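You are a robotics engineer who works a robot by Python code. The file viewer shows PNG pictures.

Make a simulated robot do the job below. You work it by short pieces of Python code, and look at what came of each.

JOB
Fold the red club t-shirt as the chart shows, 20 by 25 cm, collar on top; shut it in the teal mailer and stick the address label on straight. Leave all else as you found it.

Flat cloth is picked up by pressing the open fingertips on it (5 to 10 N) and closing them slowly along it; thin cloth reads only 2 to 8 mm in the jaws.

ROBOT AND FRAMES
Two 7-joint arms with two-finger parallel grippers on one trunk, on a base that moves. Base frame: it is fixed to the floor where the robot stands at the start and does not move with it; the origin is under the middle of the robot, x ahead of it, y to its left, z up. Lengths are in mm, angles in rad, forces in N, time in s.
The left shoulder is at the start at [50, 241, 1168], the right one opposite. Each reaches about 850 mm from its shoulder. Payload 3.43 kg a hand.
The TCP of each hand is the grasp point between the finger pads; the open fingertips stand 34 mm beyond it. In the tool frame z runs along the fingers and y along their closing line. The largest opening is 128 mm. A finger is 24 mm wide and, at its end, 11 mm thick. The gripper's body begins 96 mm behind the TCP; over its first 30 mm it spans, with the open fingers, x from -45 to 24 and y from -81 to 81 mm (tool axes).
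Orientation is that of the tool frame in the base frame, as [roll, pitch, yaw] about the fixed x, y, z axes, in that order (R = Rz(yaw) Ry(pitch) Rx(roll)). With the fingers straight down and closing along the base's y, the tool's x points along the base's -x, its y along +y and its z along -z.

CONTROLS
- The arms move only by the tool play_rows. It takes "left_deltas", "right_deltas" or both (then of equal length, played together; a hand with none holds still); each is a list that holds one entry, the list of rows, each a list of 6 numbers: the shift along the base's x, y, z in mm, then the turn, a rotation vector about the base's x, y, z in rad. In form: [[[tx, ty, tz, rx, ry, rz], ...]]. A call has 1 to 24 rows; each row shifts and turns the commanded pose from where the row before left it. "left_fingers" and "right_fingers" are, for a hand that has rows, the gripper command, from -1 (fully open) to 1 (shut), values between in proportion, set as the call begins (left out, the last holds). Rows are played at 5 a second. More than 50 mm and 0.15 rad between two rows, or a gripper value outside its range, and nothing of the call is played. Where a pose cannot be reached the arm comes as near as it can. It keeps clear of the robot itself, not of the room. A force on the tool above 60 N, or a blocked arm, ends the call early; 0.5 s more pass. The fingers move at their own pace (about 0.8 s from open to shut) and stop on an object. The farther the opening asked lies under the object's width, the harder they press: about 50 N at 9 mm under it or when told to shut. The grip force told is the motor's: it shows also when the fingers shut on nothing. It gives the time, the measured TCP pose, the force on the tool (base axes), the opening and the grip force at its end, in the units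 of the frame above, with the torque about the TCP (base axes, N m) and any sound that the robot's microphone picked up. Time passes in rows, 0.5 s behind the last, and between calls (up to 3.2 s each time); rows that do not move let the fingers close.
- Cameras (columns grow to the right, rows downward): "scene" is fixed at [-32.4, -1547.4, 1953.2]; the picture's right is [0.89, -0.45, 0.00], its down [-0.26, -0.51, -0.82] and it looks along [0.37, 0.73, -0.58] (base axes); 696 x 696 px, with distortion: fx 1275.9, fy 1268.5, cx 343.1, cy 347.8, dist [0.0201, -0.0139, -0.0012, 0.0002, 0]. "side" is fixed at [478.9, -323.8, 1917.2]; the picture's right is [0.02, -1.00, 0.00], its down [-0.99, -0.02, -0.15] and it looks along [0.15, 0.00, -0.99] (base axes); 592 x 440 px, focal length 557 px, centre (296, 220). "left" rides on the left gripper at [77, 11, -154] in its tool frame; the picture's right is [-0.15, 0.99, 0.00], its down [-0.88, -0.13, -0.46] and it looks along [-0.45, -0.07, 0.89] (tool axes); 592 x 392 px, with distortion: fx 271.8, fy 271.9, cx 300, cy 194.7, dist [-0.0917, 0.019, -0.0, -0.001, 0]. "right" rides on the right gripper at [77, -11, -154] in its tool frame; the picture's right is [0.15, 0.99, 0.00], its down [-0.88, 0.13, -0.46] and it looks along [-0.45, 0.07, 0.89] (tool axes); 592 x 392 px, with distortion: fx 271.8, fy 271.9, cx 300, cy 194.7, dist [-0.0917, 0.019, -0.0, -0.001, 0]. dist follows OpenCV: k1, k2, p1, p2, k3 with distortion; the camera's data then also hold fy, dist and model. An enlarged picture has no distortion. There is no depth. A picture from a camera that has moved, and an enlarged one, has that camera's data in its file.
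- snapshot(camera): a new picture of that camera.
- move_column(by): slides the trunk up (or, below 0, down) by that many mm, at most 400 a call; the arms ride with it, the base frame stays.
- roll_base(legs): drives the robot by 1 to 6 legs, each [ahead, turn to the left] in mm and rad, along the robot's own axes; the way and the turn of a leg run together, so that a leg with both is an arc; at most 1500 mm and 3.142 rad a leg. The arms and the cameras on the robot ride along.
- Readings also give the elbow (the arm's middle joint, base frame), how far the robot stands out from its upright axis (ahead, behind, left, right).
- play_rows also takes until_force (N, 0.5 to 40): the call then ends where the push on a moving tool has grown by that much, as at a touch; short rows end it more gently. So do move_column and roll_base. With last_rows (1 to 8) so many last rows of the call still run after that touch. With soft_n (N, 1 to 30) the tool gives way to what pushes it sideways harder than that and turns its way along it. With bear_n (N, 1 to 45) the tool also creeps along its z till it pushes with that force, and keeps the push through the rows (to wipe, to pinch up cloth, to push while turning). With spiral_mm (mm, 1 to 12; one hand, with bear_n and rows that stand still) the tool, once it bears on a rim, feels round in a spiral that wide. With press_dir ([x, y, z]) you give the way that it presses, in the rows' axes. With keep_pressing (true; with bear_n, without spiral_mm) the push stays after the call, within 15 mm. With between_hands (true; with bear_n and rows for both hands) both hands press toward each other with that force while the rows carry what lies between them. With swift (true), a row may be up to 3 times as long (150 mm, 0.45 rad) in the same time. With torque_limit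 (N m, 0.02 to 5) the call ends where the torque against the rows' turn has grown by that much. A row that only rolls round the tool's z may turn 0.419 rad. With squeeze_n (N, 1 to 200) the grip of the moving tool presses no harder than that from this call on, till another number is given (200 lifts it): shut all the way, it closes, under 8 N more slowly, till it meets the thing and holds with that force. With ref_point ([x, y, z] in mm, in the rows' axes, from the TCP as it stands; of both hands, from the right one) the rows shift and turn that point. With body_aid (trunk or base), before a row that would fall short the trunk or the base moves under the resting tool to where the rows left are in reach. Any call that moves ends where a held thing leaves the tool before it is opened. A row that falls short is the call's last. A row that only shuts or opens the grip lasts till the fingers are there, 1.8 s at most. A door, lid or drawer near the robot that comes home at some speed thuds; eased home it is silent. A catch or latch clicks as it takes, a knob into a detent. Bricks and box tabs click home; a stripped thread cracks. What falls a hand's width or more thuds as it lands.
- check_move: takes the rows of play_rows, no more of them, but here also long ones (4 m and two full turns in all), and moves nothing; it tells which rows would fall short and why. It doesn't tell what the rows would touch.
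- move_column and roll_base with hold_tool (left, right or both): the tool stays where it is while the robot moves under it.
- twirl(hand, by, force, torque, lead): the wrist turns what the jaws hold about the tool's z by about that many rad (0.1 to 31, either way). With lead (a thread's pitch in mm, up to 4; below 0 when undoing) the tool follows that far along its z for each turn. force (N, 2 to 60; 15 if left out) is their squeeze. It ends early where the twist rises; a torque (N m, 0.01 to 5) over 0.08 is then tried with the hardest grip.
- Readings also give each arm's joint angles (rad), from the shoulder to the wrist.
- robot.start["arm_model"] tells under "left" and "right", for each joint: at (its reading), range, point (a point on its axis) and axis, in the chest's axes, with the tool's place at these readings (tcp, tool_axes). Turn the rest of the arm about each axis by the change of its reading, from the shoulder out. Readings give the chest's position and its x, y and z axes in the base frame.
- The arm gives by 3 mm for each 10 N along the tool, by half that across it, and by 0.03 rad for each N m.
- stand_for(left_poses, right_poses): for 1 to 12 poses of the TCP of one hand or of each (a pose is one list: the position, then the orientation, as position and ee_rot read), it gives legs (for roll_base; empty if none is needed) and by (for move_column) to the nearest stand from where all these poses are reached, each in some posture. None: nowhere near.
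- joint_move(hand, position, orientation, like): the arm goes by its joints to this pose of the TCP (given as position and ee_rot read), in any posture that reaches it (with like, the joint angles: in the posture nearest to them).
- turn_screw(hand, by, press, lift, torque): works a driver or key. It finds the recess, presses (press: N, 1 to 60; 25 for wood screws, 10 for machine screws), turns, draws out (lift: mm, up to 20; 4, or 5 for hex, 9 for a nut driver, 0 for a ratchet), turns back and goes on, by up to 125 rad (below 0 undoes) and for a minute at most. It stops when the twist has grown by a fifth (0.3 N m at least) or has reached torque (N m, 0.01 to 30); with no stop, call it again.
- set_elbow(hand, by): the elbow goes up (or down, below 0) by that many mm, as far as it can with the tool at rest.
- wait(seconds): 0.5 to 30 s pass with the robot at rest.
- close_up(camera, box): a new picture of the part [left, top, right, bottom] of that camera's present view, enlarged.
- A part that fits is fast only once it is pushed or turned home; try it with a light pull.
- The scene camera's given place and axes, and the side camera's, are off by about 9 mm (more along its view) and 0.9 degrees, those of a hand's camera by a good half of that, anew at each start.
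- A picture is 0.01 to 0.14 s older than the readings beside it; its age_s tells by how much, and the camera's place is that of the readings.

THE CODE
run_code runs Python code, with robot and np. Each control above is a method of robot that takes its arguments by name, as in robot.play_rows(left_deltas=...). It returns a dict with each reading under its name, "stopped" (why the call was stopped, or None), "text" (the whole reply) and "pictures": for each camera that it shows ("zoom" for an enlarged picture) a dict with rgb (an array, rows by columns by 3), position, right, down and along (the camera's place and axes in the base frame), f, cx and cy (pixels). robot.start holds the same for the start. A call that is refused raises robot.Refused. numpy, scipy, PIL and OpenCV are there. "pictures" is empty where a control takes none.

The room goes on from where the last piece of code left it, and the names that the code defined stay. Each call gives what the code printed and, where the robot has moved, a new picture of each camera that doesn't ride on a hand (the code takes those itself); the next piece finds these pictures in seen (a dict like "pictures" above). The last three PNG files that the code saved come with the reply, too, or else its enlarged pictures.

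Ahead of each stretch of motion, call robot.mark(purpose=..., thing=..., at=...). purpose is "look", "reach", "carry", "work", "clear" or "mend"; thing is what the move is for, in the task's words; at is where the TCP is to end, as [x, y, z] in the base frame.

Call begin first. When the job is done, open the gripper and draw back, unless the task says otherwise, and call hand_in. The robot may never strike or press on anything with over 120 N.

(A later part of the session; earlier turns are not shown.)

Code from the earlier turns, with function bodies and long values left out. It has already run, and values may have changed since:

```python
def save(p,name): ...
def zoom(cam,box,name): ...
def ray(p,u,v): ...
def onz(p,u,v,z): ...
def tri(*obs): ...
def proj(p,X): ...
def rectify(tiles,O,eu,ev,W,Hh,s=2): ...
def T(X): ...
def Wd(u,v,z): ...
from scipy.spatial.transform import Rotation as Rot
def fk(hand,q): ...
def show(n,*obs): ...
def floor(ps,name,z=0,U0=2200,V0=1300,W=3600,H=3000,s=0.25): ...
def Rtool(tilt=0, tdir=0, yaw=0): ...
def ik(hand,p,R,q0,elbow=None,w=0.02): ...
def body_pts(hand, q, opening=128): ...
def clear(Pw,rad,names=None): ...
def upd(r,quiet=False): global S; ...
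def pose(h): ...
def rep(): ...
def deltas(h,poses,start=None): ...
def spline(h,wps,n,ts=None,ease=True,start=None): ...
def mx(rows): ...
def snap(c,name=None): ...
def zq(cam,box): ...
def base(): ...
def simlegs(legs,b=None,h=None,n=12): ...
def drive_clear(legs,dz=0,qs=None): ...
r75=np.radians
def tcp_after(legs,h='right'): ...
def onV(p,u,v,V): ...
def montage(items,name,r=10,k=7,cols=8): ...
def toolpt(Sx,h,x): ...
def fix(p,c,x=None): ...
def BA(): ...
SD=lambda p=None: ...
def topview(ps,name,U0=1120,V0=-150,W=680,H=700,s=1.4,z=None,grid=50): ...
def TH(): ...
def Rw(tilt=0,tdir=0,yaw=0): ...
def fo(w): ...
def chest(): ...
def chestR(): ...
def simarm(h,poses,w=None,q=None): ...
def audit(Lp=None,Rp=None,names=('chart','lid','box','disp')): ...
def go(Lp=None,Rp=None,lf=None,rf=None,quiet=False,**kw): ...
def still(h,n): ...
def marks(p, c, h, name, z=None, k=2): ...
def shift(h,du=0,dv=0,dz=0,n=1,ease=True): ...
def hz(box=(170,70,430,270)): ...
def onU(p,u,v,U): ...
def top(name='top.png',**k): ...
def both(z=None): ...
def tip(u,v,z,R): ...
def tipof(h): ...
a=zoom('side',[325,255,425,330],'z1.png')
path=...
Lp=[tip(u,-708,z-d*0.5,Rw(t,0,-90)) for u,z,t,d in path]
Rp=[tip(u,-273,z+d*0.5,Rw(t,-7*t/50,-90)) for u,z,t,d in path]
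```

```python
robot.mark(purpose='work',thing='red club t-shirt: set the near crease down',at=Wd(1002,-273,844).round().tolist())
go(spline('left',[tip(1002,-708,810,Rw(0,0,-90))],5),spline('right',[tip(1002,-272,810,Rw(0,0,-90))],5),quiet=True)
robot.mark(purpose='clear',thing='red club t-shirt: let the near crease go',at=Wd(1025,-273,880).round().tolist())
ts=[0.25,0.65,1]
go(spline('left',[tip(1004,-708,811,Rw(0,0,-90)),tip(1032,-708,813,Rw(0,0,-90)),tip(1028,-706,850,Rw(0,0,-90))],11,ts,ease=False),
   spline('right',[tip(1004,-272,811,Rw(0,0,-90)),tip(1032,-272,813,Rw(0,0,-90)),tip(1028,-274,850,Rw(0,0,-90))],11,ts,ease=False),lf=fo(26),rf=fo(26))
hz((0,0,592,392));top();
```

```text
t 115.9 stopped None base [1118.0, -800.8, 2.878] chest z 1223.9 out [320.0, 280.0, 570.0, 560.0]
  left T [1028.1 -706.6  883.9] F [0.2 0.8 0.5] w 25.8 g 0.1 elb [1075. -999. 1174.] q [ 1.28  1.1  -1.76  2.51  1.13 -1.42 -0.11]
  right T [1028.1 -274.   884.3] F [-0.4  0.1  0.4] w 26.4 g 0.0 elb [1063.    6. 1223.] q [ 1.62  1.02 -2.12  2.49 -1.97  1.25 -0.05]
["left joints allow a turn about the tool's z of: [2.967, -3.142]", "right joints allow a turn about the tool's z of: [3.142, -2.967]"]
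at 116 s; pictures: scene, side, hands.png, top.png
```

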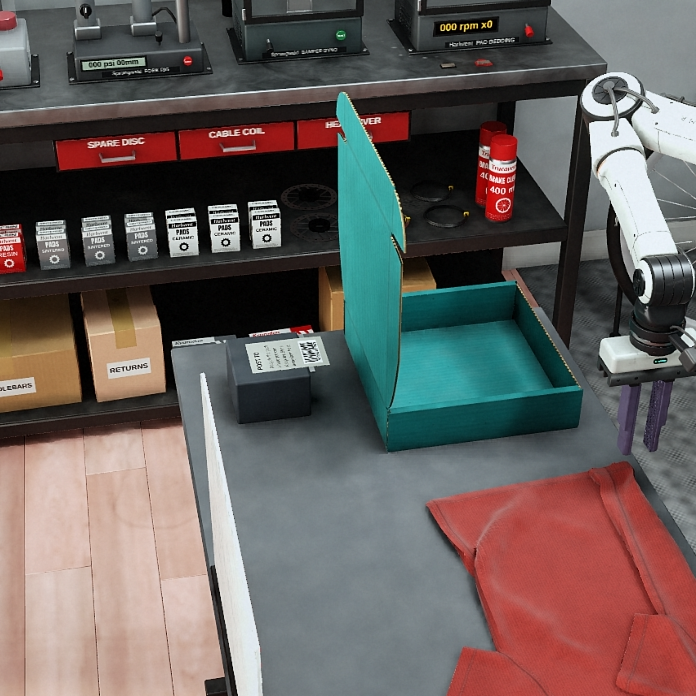

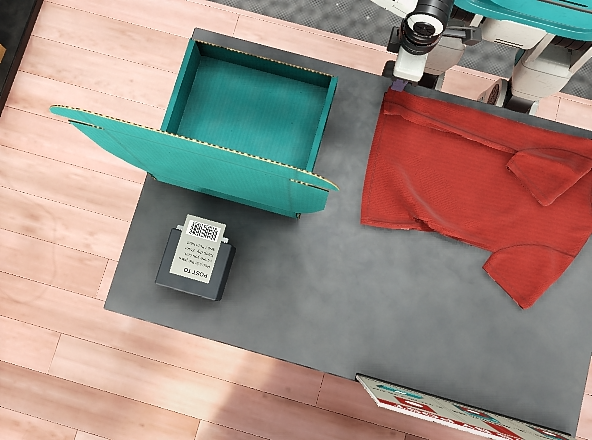

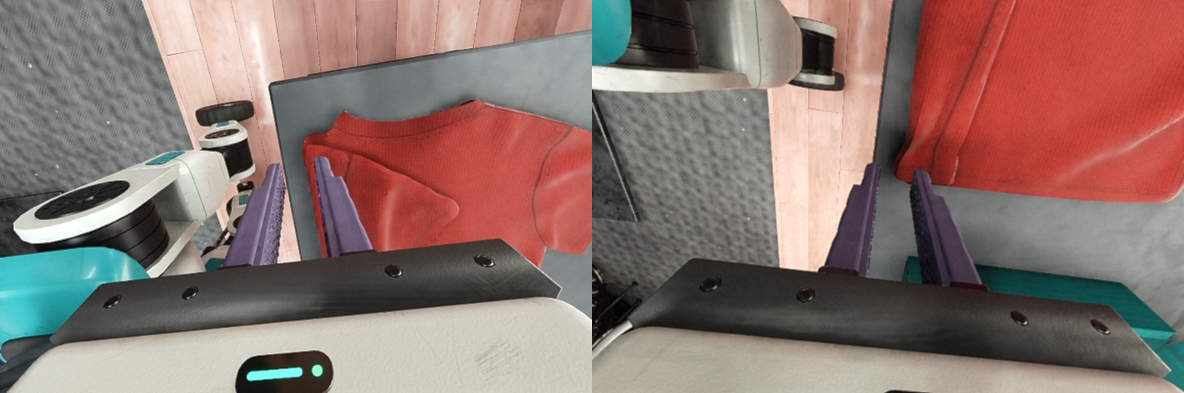

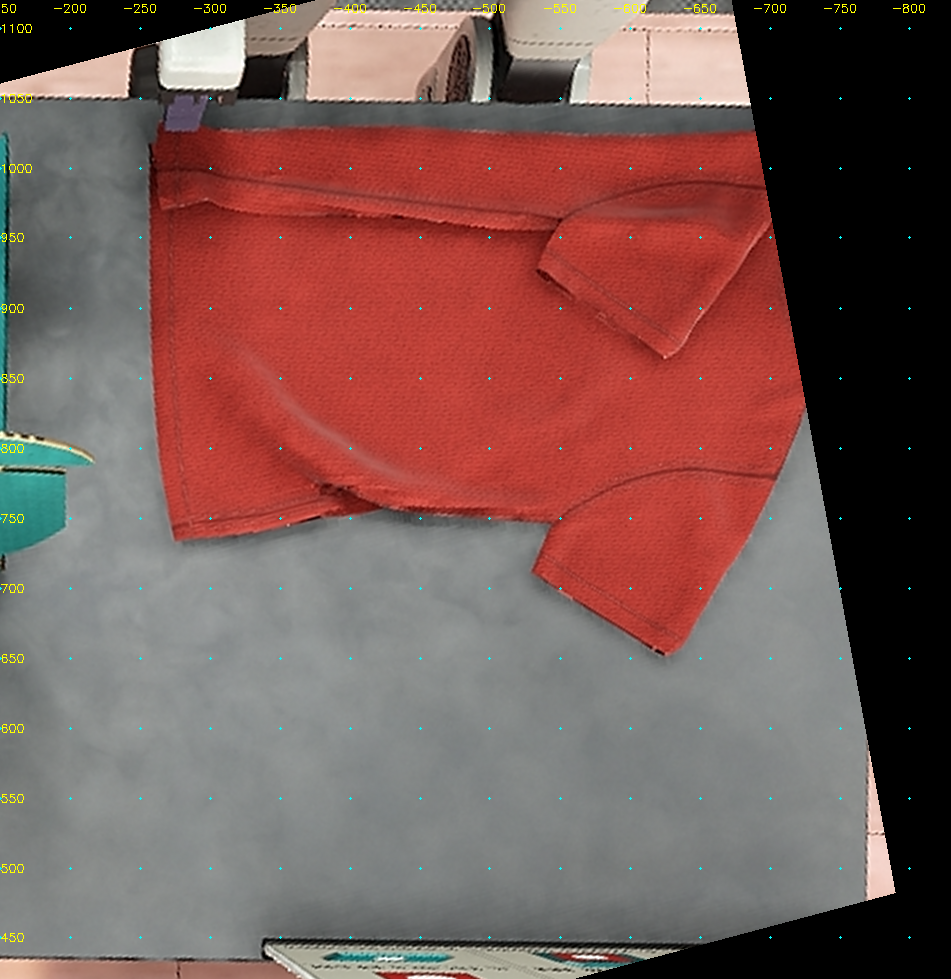

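```python
Lw=[tip(930,-690,875,Rw(0,0,-97)),tip(750,-655,868,Rw(0,0,-114)),tip(688,-640,830,Rw(0,0,-119))]
Rw_=[tip(950,-280,875,Rw(0,0,-90)),tip(800,-288,865,Rw(0,0,-93)),tip(749,-290,830,Rw(0,0,-96))]
Lp=spline('left',Lw,14);Rp=spline('right',Rw_,14)
audit(Lp,Rp)
robot.mark(purpose='reach',thing='red club t-shirt: far sleeve and far hem corner',at=Rp[-1][0].round().tolist())
go(Lp,Rp,lf=fo(38),rf=fo(32))
both();
```

```text
left err 0.0 {'chart': 149, 'lid': 355, 'disp': 526, 'box': 426} qend [ 1.37  0.3  -1.62  0.92  1.48 -1.37 -1.44] step (np.float64(31.8), np.float64(0.051))
right err 0.0 {'chart': 208, 'lid': 19, 'disp': 211, 'box': 104} qend [ 1.54  0.54 -1.93  1.34 -1.51  1.2  -0.67] step (np.float64(28.4), np.float64(0.017))
arm-arm 185
every row is in reach
t 119.2 stopped None base [1118.1, -800.8, 2.878] chest z 1223.6 out [660.0, 280.0, 380.0, 450.0]
  left T [ 688.8 -639.6  863.7] F [0.2 0.5 0.4] w 37.8 g 0.0 elb [ 933. -805. 1164.] q [ 1.38  0.31 -1.64  0.94  1.49 -1.35 -1.43]
  right T [ 748.9 -290.4  863.4] F [0.8 0.7 0.6] w 32.4 g 0.0 elb [ 961. -108. 1210.] q [ 1.55  0.52 -1.95  1.34 -1.51  1.19 -0.66]
["left joints allow a turn about the tool's z of: [1.571, -4.363]", "right joints allow a turn about the tool's z of: [3.665, -2.269]"]
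at 119 s; pictures: scene, side, left.png, right.png
```

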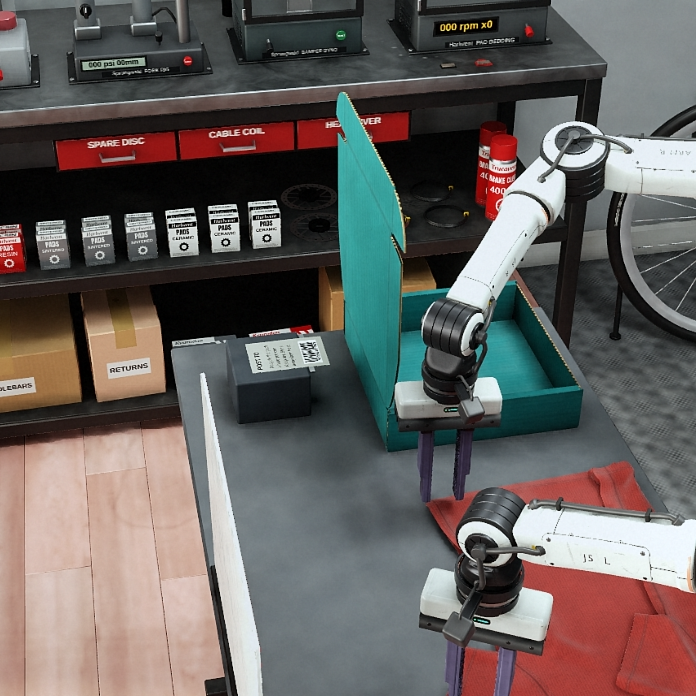

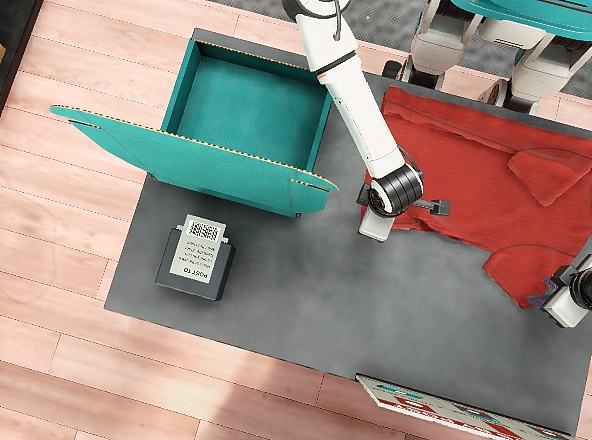

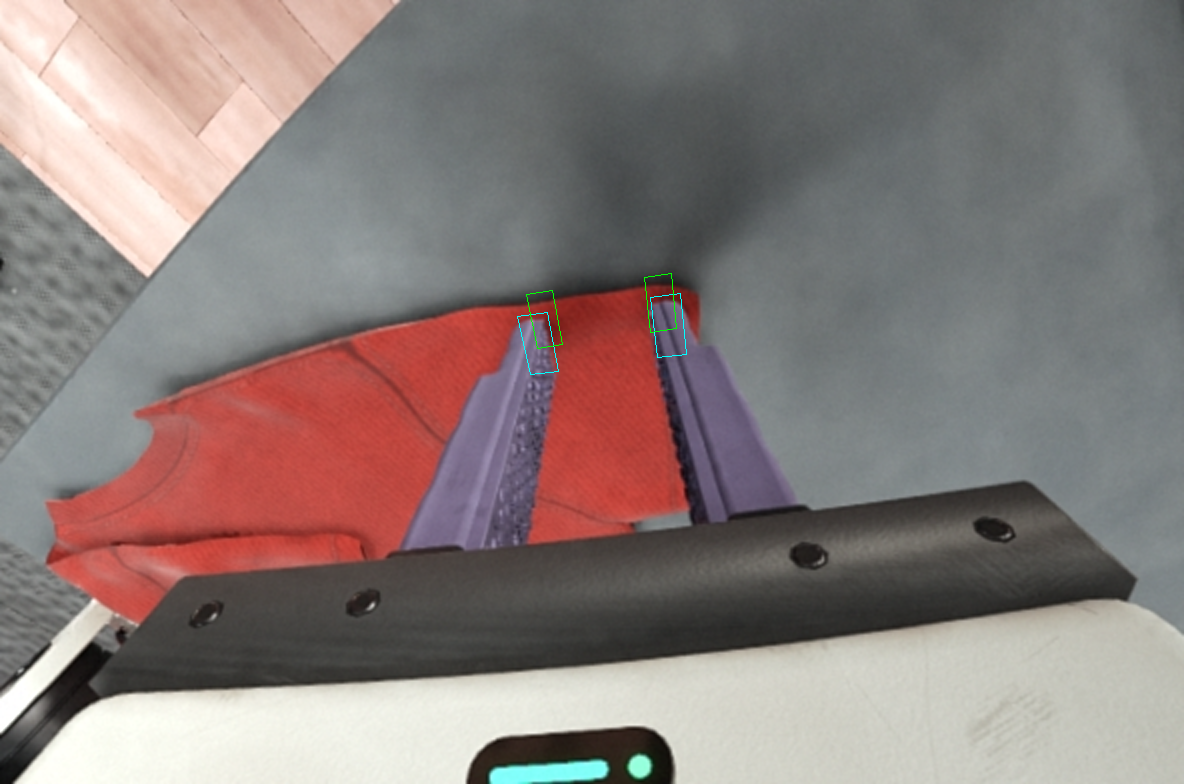

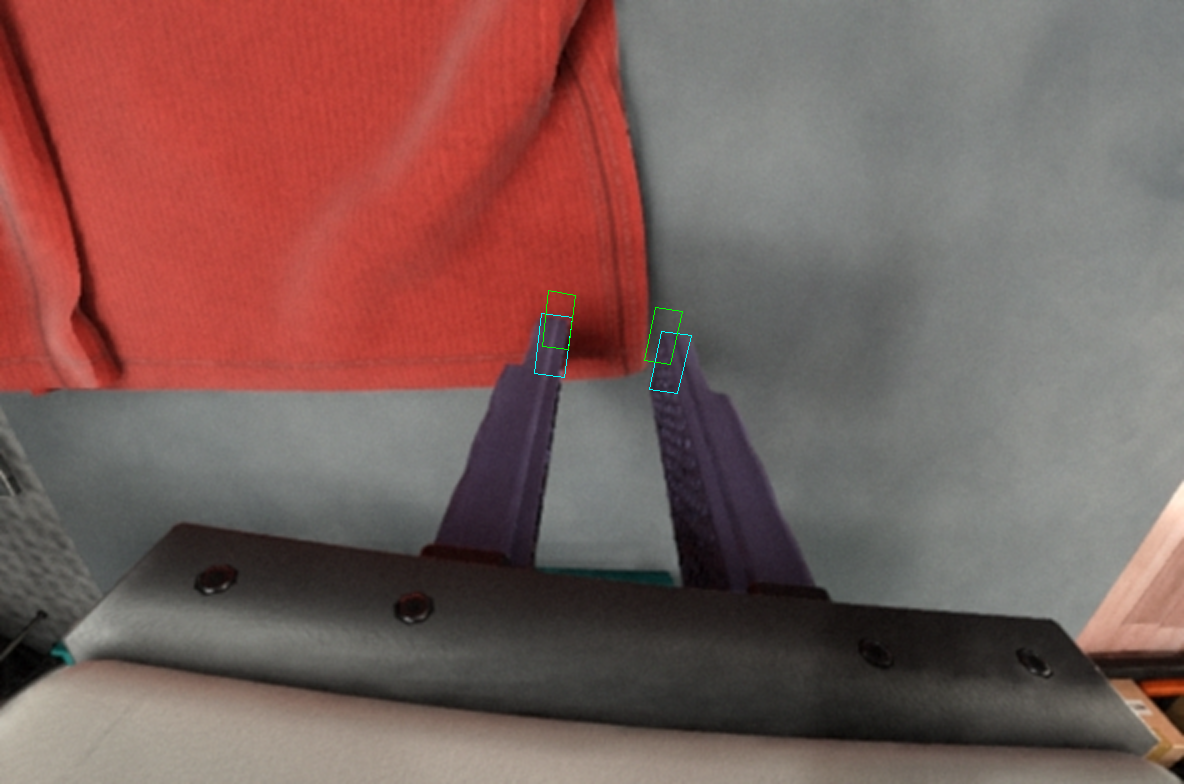

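```python
robot.mark(purpose='reach',thing='red club t-shirt: pinch far sleeve and far hem corner',at=Wd(747,-287,836).round().tolist())
go(shift('left',-1.5,7.5,-22,4),shift('right',-2,3,-22,4),quiet=True)
go(still('left',5),still('right',5),bear_n=7,keep_pressing=True,quiet=True)
go(still('left',6),still('right',6),lf=1,rf=1,bear_n=7,squeeze_n=25)
hz();top();print(tipof('left'),tipof('right'))
```

```text
t 125.0 stopped None base [1118.0, -800.8, 2.878] chest z 1223.6 out [660.0, 280.0, 360.0, 450.0]
  left T [ 686.6 -631.5  836.3] F [ 1.  -1.   6.8] w 4.3 g 27.5 elb [ 933. -787. 1148.] q [ 1.32  0.25 -1.63  0.84  1.48 -1.32 -1.47]
  right T [ 746.8 -287.6  835.7] F [ 0.8 -0.2  7. ] w 3.8 g 27.6 elb [ 960. -113. 1193.] q [ 1.49  0.51 -1.95  1.27 -1.52  1.15 -0.7 ]
["left joints allow a turn about the tool's z of: [1.396, -4.538]", "right joints allow a turn about the tool's z of: [3.665, -2.269]"]
[ 686.53 -631.36  802.3 ] [ 746.66 -287.63  801.7 ]
at 125 s; pictures: scene, side, hands.png, top.png
```

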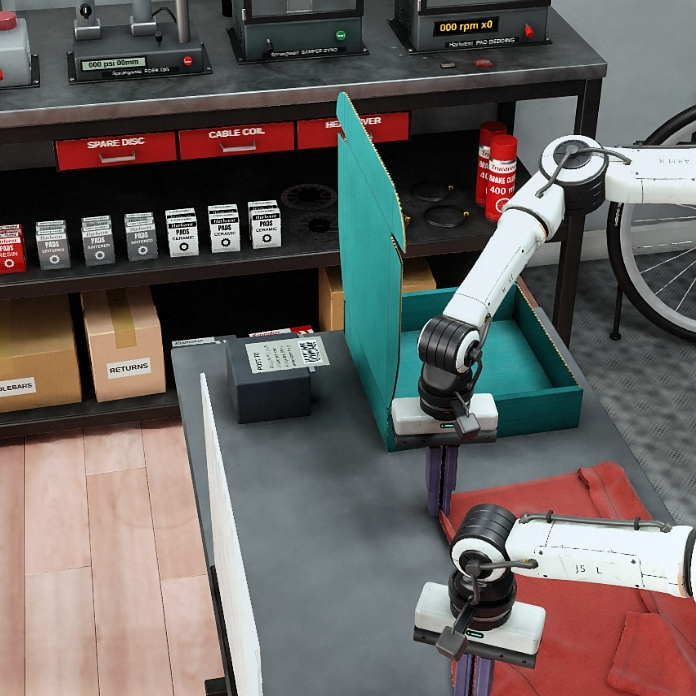

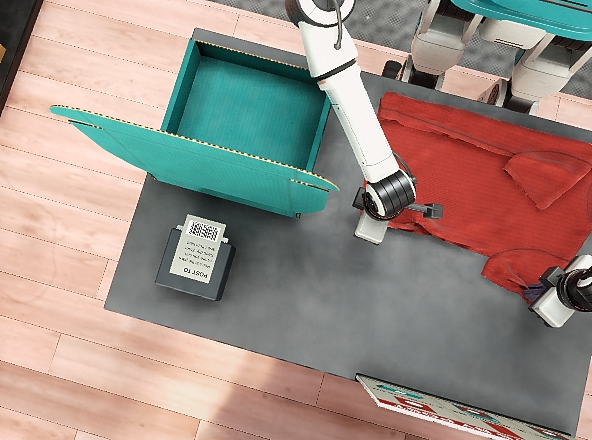

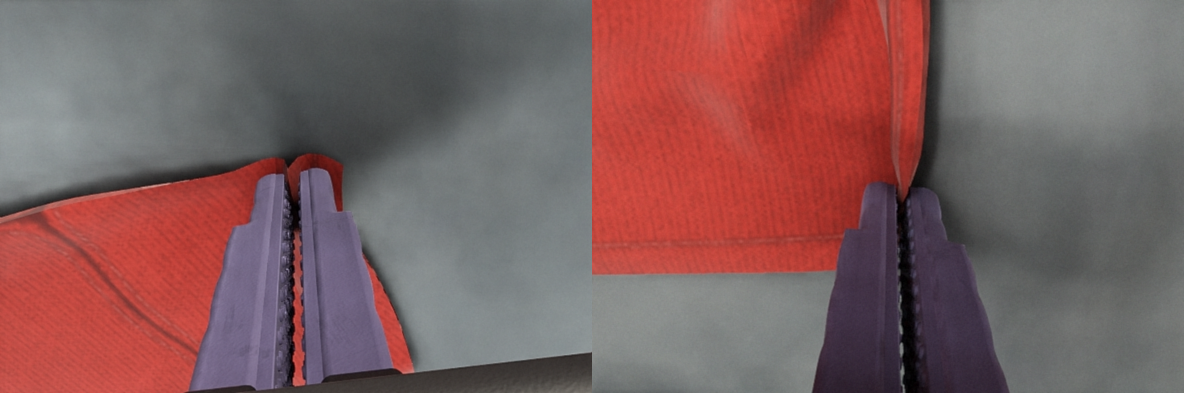

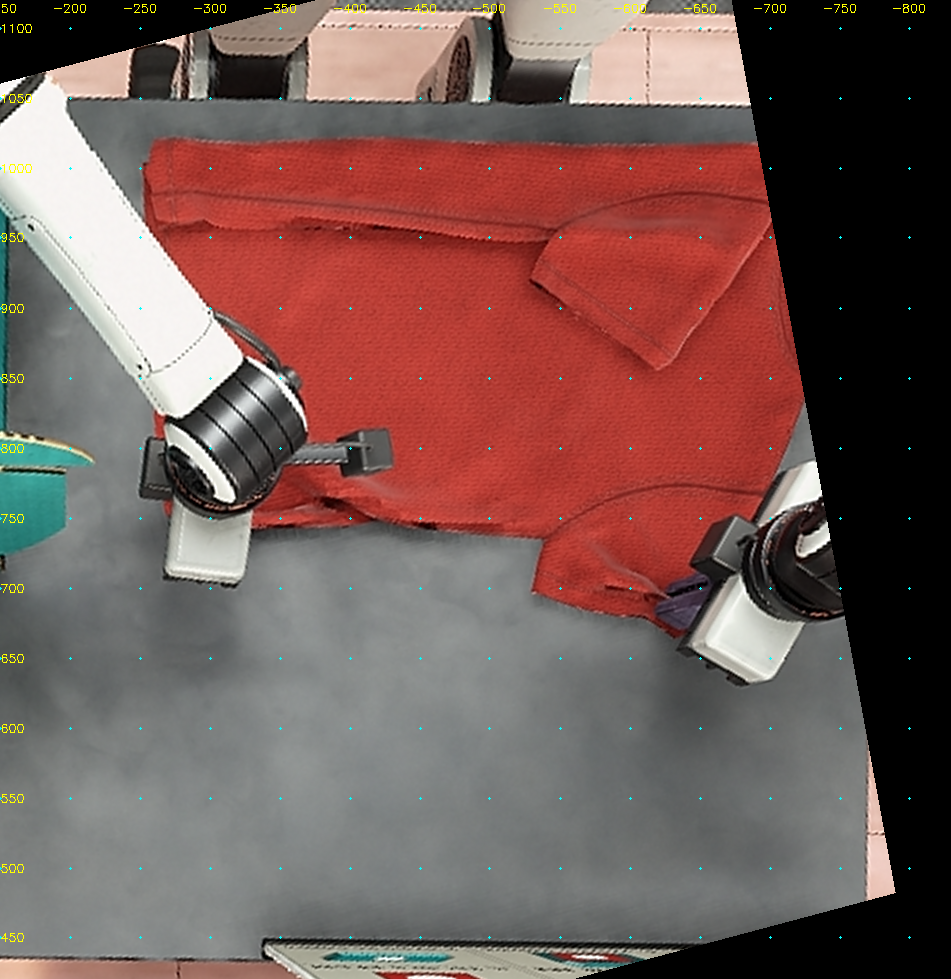

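```python
Lw=[tip(700,-633,845,Rw(0,0,-115)),tip(765,-635,895,Rw(0,0,-102)),tip(850,-635,895,Rw(5,0,-84)),tip(915,-635,855,Rw(10,0,-68)),tip(946,-635,816,Rw(14,0,-61))]
Rw_=[tip(752,-280,822,Rw(0,0,-95)),tip(785,-273,848,Rw(5,0,-93)),tip(832,-271,850,Rw(14,0,-90)),tip(866,-271,832,Rw(24,0,-90)),tip(885,-271,813,Rw(30,0,-90))]
ts=[0.15,0.38,0.62,0.82,1]
Lp=spline('left',Lw,18,ts);Rp=spline('right',Rw_,18,ts)
audit(Lp,Rp)
robot.mark(purpose='work',thing='red club t-shirt: fold the far side in',at=Rp[-1][0].round().tolist())
go(Lp,Rp)
hz((0,0,592,392));top();
```

```text
left err 0.0 {'chart': 149, 'lid': 348, 'disp': 516, 'box': 413} qend [ 1.17  0.76 -1.76  2.32  0.79 -1.45  0.58] step (np.float64(27.5), np.float64(0.098))
right err 0.0 {'chart': 207, 'lid': 8, 'disp': 197, 'box': 75} qend [ 1.39  0.97 -2.14  2.32 -2.74  1.18  0.18] step (np.float64(16.3), np.float64(0.059))
arm-arm 181
every row is in reach
t 129.1 stopped None base [1118.0, -800.8, 2.878] chest z 1223.8 out [410.0, 280.0, 510.0, 550.0]
  left T [ 955.2 -635.4  846. ] F [1.2 0.7 0.1] w 4.2 g 27.1 elb [1010. -932. 1128.] q [ 1.17  0.77 -1.78  2.32  0.78 -1.45  0.6 ]
  right T [ 902.  -271.1  838.8] F [-0.5 -0.4  1. ] w 3.6 g 26.2 elb [1048.   -8. 1180.] q [ 1.41  0.94 -2.16  2.31 -2.75  1.19  0.2 ]
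["left joints allow a turn about the tool's z of: [4.189, -3.665]", "right joints allow a turn about the tool's z of: [3.491, -3.491]"]
at 129 s; pictures: scene, side, hands.png, top.png
```

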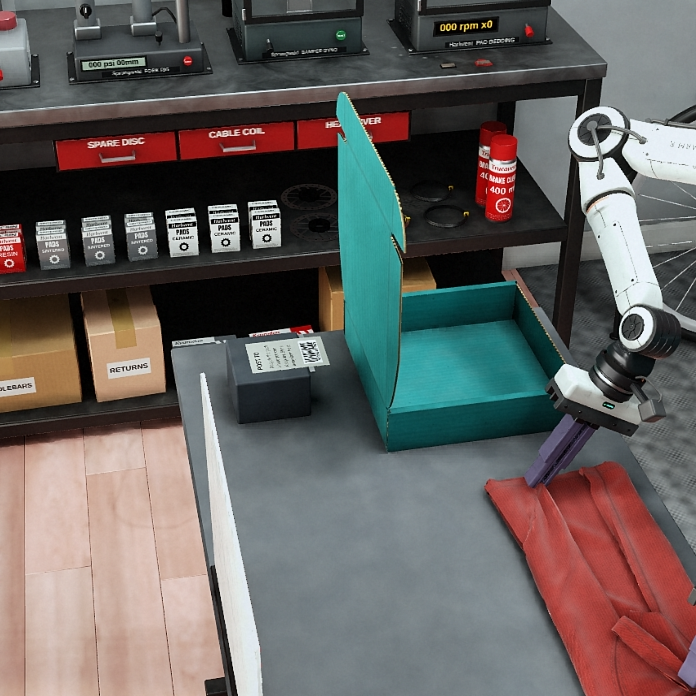

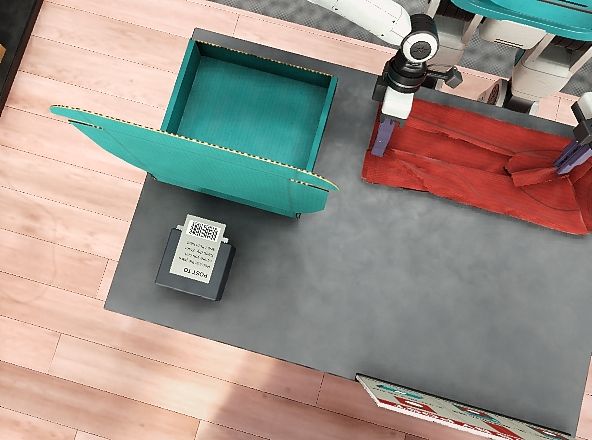

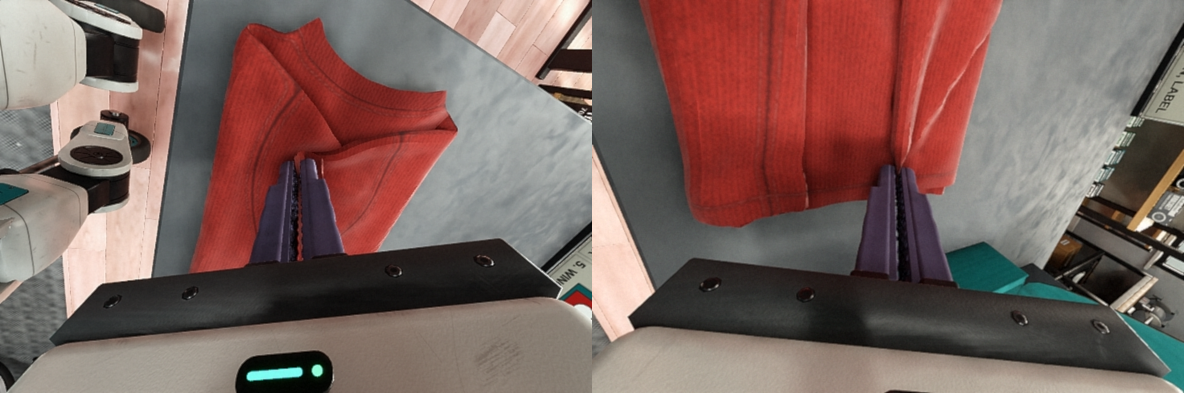

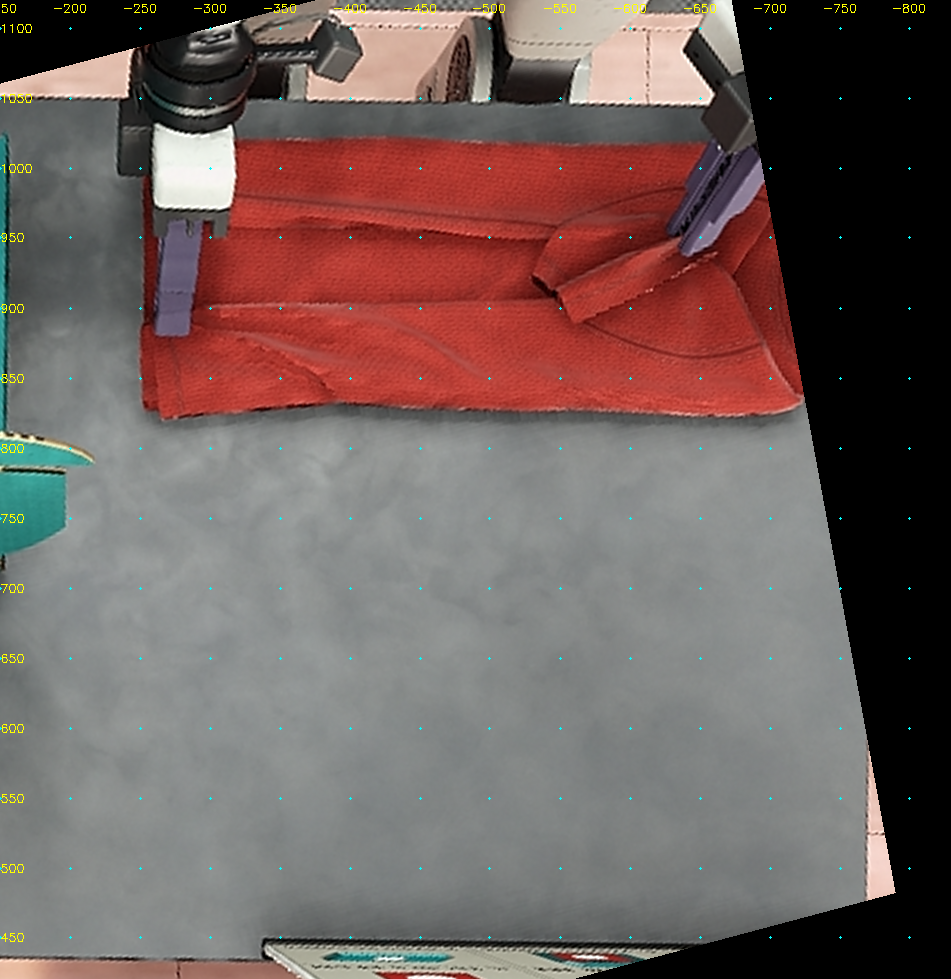

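```python
Lw=[tip(950,-634,818,Rw(14,0,-61)),tip(978,-620,822,Rw(10,0,-61)),tip(988,-590,868,Rw(4,0,-52)),tip(1000,-420,880,Rw(0,0,-22)),tip(1005,-290,836,Rw(0,0,0))]
Rw_=[tip(889,-271,815,Rw(30,0,-90)),tip(918,-271,817,Rw(28,0,-90)),tip(905,-274,862,Rw(18,0,-102)),tip(845,-284,872,Rw(4,0,-150)),tip(838,-290,836,Rw(0,0,-180))]
ts=[0.1,0.24,0.38,0.72,1]
Lp=spline('left',Lw,24,ts,ease=False);Rp=spline('right',Rw_,24,ts,ease=False)
audit(Lp,Rp)
def fold_paths(v0,v1,un,uf,z1=822):
    L=[];R=[]
    for f,z,tl,tr in [(0.06,850,0,0),(0.27,915,4,5),(0.52,935,10,14),(0.8,890,16,22),(1,z1,18,24)]:
        v=v0+(v1-v0)*f
        L.append(tip(un,v,z,Rw(tl,-90,0)));R.append(tip(uf,v,z,Rw(tr,75,-180)))
    return L,R
L,R=fold_paths(-290,-665,1005,838)
ts2=[0.12,0.35,0.58,0.82,1]
Lp2=Lp+spline('left',L,20,ts2,start=Lp[-1]);Rp2=Rp+spline('right',R,20,ts2,start=Rp[-1])
audit(Lp2,Rp2)
sl,sr=simarm('left',Lp2),simarm('right',Rp2)
print([round((np.linalg.norm(a[3][:,None]-b[3][None],axis=2)-a[4][:,None]-b[4][None]).min()) for a,b in zip(sl,sr)])
```

```text
left err 3.2 {'chart': 423, 'lid': 235, 'disp': 363, 'box': 106} qend [ 1.1  -0.38 -1.57  1.33  1.1  -1.61  1.69] step (np.float64(23.9), np.float64(0.065))
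right err 0.0 {'chart': 270, 'lid': 50, 'disp': 249, 'box': 75} qend [ 1.48  0.75 -1.83  1.77 -1.71  1.27  1.06] step (np.float64(20.6), np.float64(0.107))
arm-arm 42
left hand would fall short: row 23, 24 (row 23: the arm would meet the robot's body; short by 21.0 mm and 0.052 rad; no clear posture reaches the last pose from here; with body_aid the robot looks for a place from which the rows are in reach)
left err 3.2 {'chart': 423, 'lid': 235, 'disp': 363, 'box': 106} qend [ 0.75  1.2  -1.29  2.36  1.15 -1.14  1.12] step (np.float64(30.2), np.float64(0.065))
right err 0.0 {'chart': 267, 'lid': 50, 'disp': 249, 'box': 75} qend [ 1.3  -0.02 -1.74  1.33 -1.85  0.94  1.42] step (np.float64(28.6), np.float64(0.107))
arm-arm 39
left hand would fall short: row 12, 13, 14 (row 12: the arm would meet the robot's body; short by 43.0 mm and 0.105 rad; another posture of the arm reaches the last pose; with body_aid the robot looks for a place from which the rows are in reach)
[183, 182, 181, 176, 171, 166, 159, 153, 147, 140, 135, 130, 106, 84, 68, 57, 51, 48, 47, 46, 50, 52, 46, 42, 40, 39, 41, 45, 48, 52, 57, 62, 62, 59, 58, 58, 56, 53, 52, 51, 51, 51, 50, 50]
at 131 s; pictures: scene, side
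```

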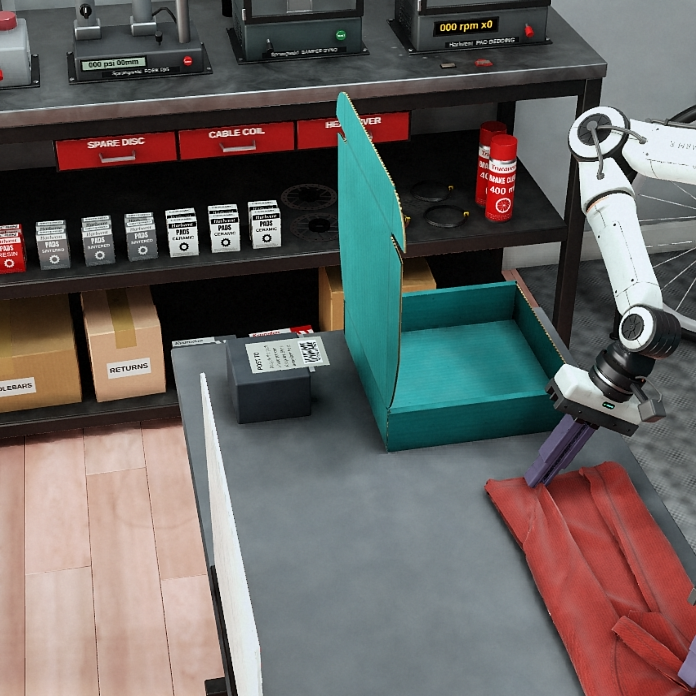

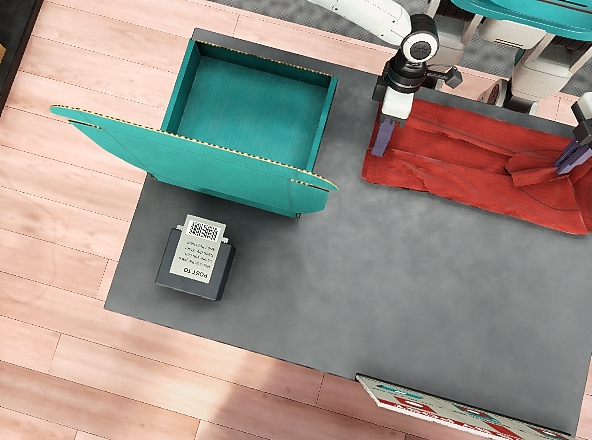

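```python
def plan_half(tl=9,tr=7):
    Lw=[tip(950,-634,818,Rw(14,0,-61)),tip(978,-624,822,Rw(10,0,-61)),tip(955,-600,870,Rw(6,0,-78)),tip(850,-450,880,Rw(6,0,-142)),tip(838,-290,836,Rw(tl,0,-180))]
    Rw_=[tip(889,-271,815,Rw(30,0,-90)),tip(918,-271,817,Rw(28,0,-90)),tip(940,-274,862,Rw(20,0,-78)),tip(998,-284,872,Rw(9,0,-28)),tip(1005,-290,836,Rw(tr,0,0))]
    ts=[0.1,0.22,0.36,0.72,1]
    return spline('left',Lw,24,ts,ease=False),spline('right',Rw_,24,ts,ease=False)
def fold_paths(v0,v1,un,uf,z1=822,tl=9,tr=7):
    L=[];R=[]
    for f,z,a,b,d in [(0.06,850,tl,tr,0),(0.27,915,4,5,30),(0.52,935,0,10,75),(0.8,890,0,16,90),(1,z1,0,20,90)]:
        v=v0+(v1-v0)*f
        L.append(tip(uf,v,z,Rw(a,0,-180)));R.append(tip(un,v,z,Rw(b,d,0)))
    return L,R
Lp,Rp=plan_half()
audit(Lp,Rp)
L,R=fold_paths(-290,-665,1005,838)
Lp2=Lp+spline('left',L,24,ts2,start=Lp[-1]);Rp2=Rp+spline('right',R,24,ts2,start=Rp[-1])
audit(Lp2,Rp2)
sl,sr=simarm('left',Lp2),simarm('right',Rp2)
print([round((np.linalg.norm(a[3][:,None]-b[3][None],axis=2)-a[4][:,None]-b[4][None]).min()) for a,b in zip(sl,sr)]);print(sl[23][0],sr[23][0])
```

```text
left err 8.2 {'chart': 293, 'lid': 83, 'disp': 277, 'box': 110} qend [ 1.24 -0.38 -1.57  0.95  1.09 -1.41 -1.78] step (np.float64(28.1), np.float64(0.129))
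right err 9.9 {'chart': 414, 'lid': 157, 'disp': 300, 'box': 75} qend [ 1.16  1.02 -1.72  2.49 -2.22  1.44 -1.61] step (np.float64(18.6), np.float64(0.103))
arm-arm 50
left hand would fall short: row 23, 24 (row 23: the arm would meet the robot's body; short by 16.0 mm and 0.052 rad; no clear posture reaches the last pose from here; it does with the tool turned by [0.227, 0.122, -0.035] rad about the base axes; with body_aid the robot looks for a place from which the rows are in reach)
right hand would fall short: row 11, 12, 14 (row 11: joint 4 at its end (1 is at the shoulder); short by 6.0 mm and 0.052 rad; another posture of the arm reaches the last pose; with body_aid the robot looks for a place from which the rows are in reach)
left err 8.2 {'chart': 266, 'lid': 83, 'disp': 277, 'box': 110} qend [ 1.15  0.7  -1.45  1.76  1.23 -1.48 -2.09] step (np.float64(28.1), np.float64(0.129))
right err 9.9 {'chart': 414, 'lid': 157, 'disp': 300, 'box': 75} qend [ 1.08 -0.02 -1.65  1.75 -2.14  1.26 -1.35] step (np.float64(23.8), np.float64(0.103))
arm-arm 48
left hand would fall short: row 12, 13, 14 (row 12: the arm would meet the robot's body; short by 44.0 mm and 0.157 rad; another posture of the arm reaches the last pose; with body_aid the robot looks for a place from which the rows are in reach)
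right hand would fall short: row 6, 7, 8, 9, 10, 11 (row 6: joint 4 at its end (1 is at the shoulder); short by 13.0 mm and 0.157 rad; the last pose is in reach with the trunk moved by -300.0 mm; with body_aid the robot looks for a place from which the rows are in reach)
[183, 182, 181, 177, 172, 171, 167, 160, 156, 153, 152, 151, 146, 124, 106, 91, 78, 69, 59, 53, 52, 54, 57, 50, 50, 49, 48, 48, 50, 53, 57, 60, 63, 68, 71, 73, 75, 75, 73, 71, 69, 68, 67, 67, 67, 67, 67, 67]
[ 1.24 -0.38 -1.57  0.95  1.09 -1.41 -1.78] [ 1.16  1.02 -1.72  2.49 -2.22  1.44 -1.61]
at 131 s; pictures: scene, side
```

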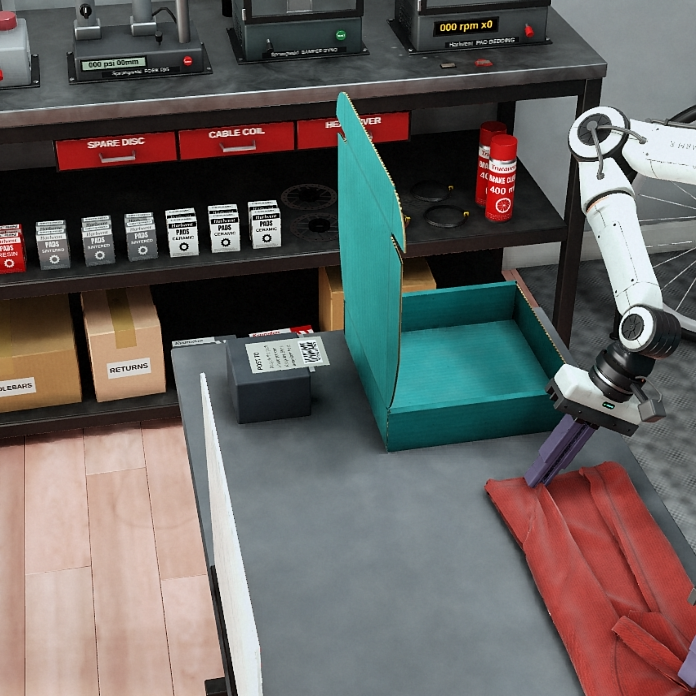

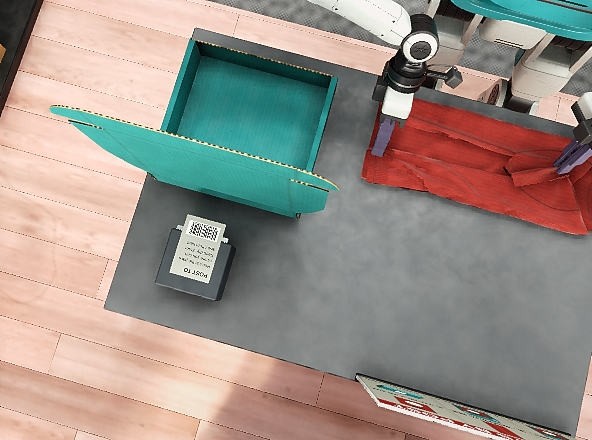

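```python
def virt(poses,legs,dz=0):
    # express world poses as if the base had driven these legs (for check_move from the present stand)
    b0,h0=base();b1,h1=simlegs(legs)[-1] if legs else (b0,h0);Rz=Rot.from_euler('z',h0-h1).as_matrix()
    return [(Rz@(p-b1)+b0-[0,0,dz],Rz@R) for p,R in poses]
def half_wps(tl,tr,tend):
    L=[tip(838,-290,803,Rw(tl,0,-180))];R=[tip(1005,-290,803,Rw(tr,0,0))]
    for f,z,a,b,d in [(0.06,850,tl,tr,0),(0.27,915,tl,tend*.3,70),(0.52,935,tl*.6,tend*.6,90),(0.8,890,tl*.3,tend*.9,90),(1,822,0,tend,90)]:
        v=-290-375*f;L.append(tip(838,v,z,Rw(a,0,-180)));R.append(tip(1005,v,z,Rw(b,d,0)))
    return L,R
for bk,tn,dz in [(60,-12,0),(80,-12,-60),(100,-12,-80),(70,-16,-60),(60,-9,-60),(90,-16,-80)]:
    legs=[[-bk,r75(tn)]]
    L,R=half_wps(8,0,25);Lv,Rv=virt(L,legs,dz),virt(R,legs,dz)
    Lpre=spline('left',[(Lv[0][0]+[0,0,80],Lv[0][1])],8);Rpre=spline('right',[(Rv[0][0]+[0,0,80],Rv[0][1])],8)
    sl,sr=simarm('left',Lpre+Lv)[8:],simarm('right',Rpre+Rv)[8:]
    print(bk,tn,dz,'L j2,j4',sl[0][0][[1,3]],round(sl[0][1],1),'R',sr[0][0][[1,3]],sr[-1][0][[1,3]],'aa',round(min((np.linalg.norm(a[3][:,None]-b[3][None],axis=2)-a[4][:,None]-b[4][None]).min() for a,b in zip(sl,sr))))
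    print('   ',robot.check_move(left_deltas=[deltas('left',Lpre+Lv)],right_deltas=[deltas('right',Rpre+Rv)])['text'][:260])
```

```text
60 -12 0 L j2,j4 [-0.29  0.68] 0.0 R [0.48 1.95] [-0.24  1.48] aa 15
    every row is in reach
80 -12 -60 L j2,j4 [-0.29  0.66] 0.0 R [0.54 1.95] [-0.21  1.49] aa 13
    every row is in reach
100 -12 -80 L j2,j4 [-0.36  0.48] 0.0 R [0.54 1.89] [-0.2   1.44] aa 7
    left hand would fall short: row 9 (row 9: the arm would meet the robot's body; short by 66.0 mm and 0.0 rad; another posture of the arm reaches the last pose; with body_aid the robot looks for a place from which the rows are in reach)
70 -16 -60 L j2,j4 [-0.14  0.88] 0.0 R [0.47 1.93] [-0.27  1.47] aa 20
    every row is in reach
60 -9 -60 L j2,j4 [-0.33  0.71] 0.0 R [0.62 2.08] [-0.16  1.6 ] aa 15
    left hand would fall short: row 9 (row 9: the arm would meet the robot's body; short by 30.0 mm and 0.0 rad; another posture of the arm reaches the last pose; with body_aid the robot looks for a place from which the rows are in reach)
90 -16 -80 L j2,j4 [-0.18  0.77] 0.0 R [0.47 1.86] [-0.26  1.42] aa 16
    every row is in reach
at 131 s; pictures: scene, side
```

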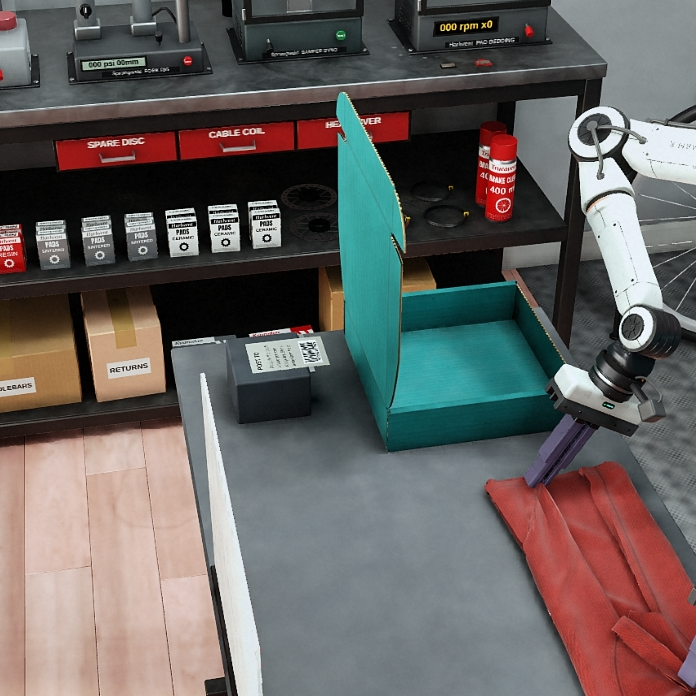

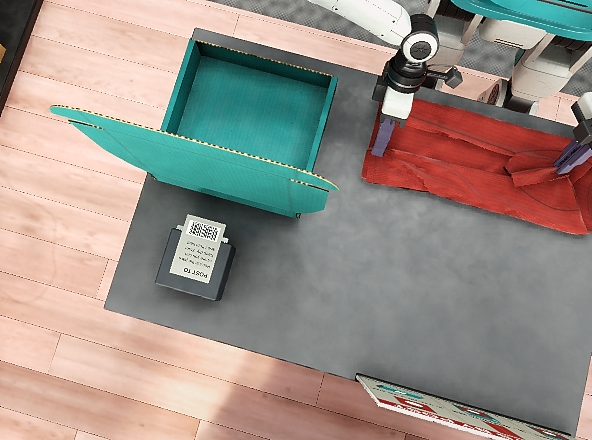

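```python
legs=[[-55,float(r75(-14))]]
L,R=half_wps(7,0,25);Lv,Rv=virt(L,legs),virt(R,legs)
Lpre=spline('left',[(Lv[0][0]+[0,0,80],Lv[0][1])],8);Rpre=spline('right',[(Rv[0][0]+[0,0,80],Rv[0][1])],8)
txt=robot.check_move(left_deltas=[deltas('left',Lpre+Lv)],right_deltas=[deltas('right',Rpre+Rv)])['text'];print(txt)
Lw=[tip(950,-634,818,Rw(13,0,-61)),tip(978,-620,823,Rw(8,0,-61)),tip(955,-610,870,Rw(4,0,-74)),tip(880,-580,905,Rw(4,0,-105))]
Rw_=[tip(889,-271,815,Rw(30,0,-90)),tip(918,-271,817,Rw(26,0,-90)),tip(928,-290,865,Rw(14,0,-78)),tip(932,-340,905,Rw(3,0,-48))]
ts=[0.16,0.38,0.64,1]
Lp=spline('left',Lw,14,ts,ease=False);Rp=spline('right',Rw_,14,ts,ease=False)
audit(Lp,Rp)
robot.mark(purpose='clear',thing='red club t-shirt: let the far side go',at=Rp[-1][0].round().tolist())
go(Lp,Rp,lf=fo(26),rf=fo(26))
drive_clear(legs)
if 'every' in txt:
    robot.mark(purpose='reach',thing='red club t-shirt: stand for the half fold',at=tcp_after(legs))
    upd(robot.roll_base(legs=legs));print(T(base()[0]),TH())
hz((0,0,592,392));top();
```

```text
every row is in reach
left err 0.0 {'chart': 345, 'lid': 324, 'disp': 530, 'box': 401} qend [ 1.45  0.55 -1.6   1.98  1.37 -1.52 -0.39] step (np.float64(20.6), np.float64(0.107))
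right err 0.0 {'chart': 396, 'lid': 157, 'disp': 300, 'box': 75} qend [ 1.78  0.72 -1.98  2.22 -1.67  1.26 -0.81] step (np.float64(18.7), np.float64(0.111))
arm-arm 118
every row is in reach
t 134.3 stopped None base [1118.0, -800.8, 2.878] chest z 1223.8 out [460.0, 280.0, 440.0, 500.0]
  left T [ 882.  -580.2  938.2] F [ 0.8 -1.  -0.3] w 26.2 g 0.0 elb [ 954. -875. 1194.] q [ 1.47  0.55 -1.62  1.98  1.38 -1.5  -0.39]
  right T [ 934.  -340.6  939.4] F [0.4 0.8 0.6] w 25.6 g 0.1 elb [ 997.  -60. 1274.] q [ 1.81  0.71 -2.01  2.22 -1.66  1.23 -0.81]
["left joints allow a turn about the tool's z of: [2.618, -3.491]", "right joints allow a turn about the tool's z of: [3.84, -2.094]"]
end [1337.27 -502.63    0.  ] 165.39725343865078 {'chart': 345, 'lid': 191, 'disp': 388, 'table': 101, 'box': 109, 'bench': 1020, 'machines': 1036, 'shelf': 1190, 'bike': 949}
t 135.6 stopped None base [1168.7, -822.0, 2.623] chest z 1223.8 out [460.0, 280.0, 440.0, 500.0]
  left T [ 927.4 -486.8  937.5] F [-0.  -1.9 -0.1] w 26.2 g 0.0 elb [ 925. -791. 1194.] q [ 1.46  0.55 -1.62  1.98  1.38 -1.5  -0.39]
  right T [1036.8 -267.   938.9] F [ 1.2 -0.2  0.9] w 25.6 g 0.0 elb [1168.  -11. 1274.] q [ 1.81  0.71 -2.01  2.22 -1.66  1.23 -0.81]
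[1337.29 -503.2     0.  ] 164.78682966281494
at 136 s; pictures: scene, side, hands.png, top.png
```

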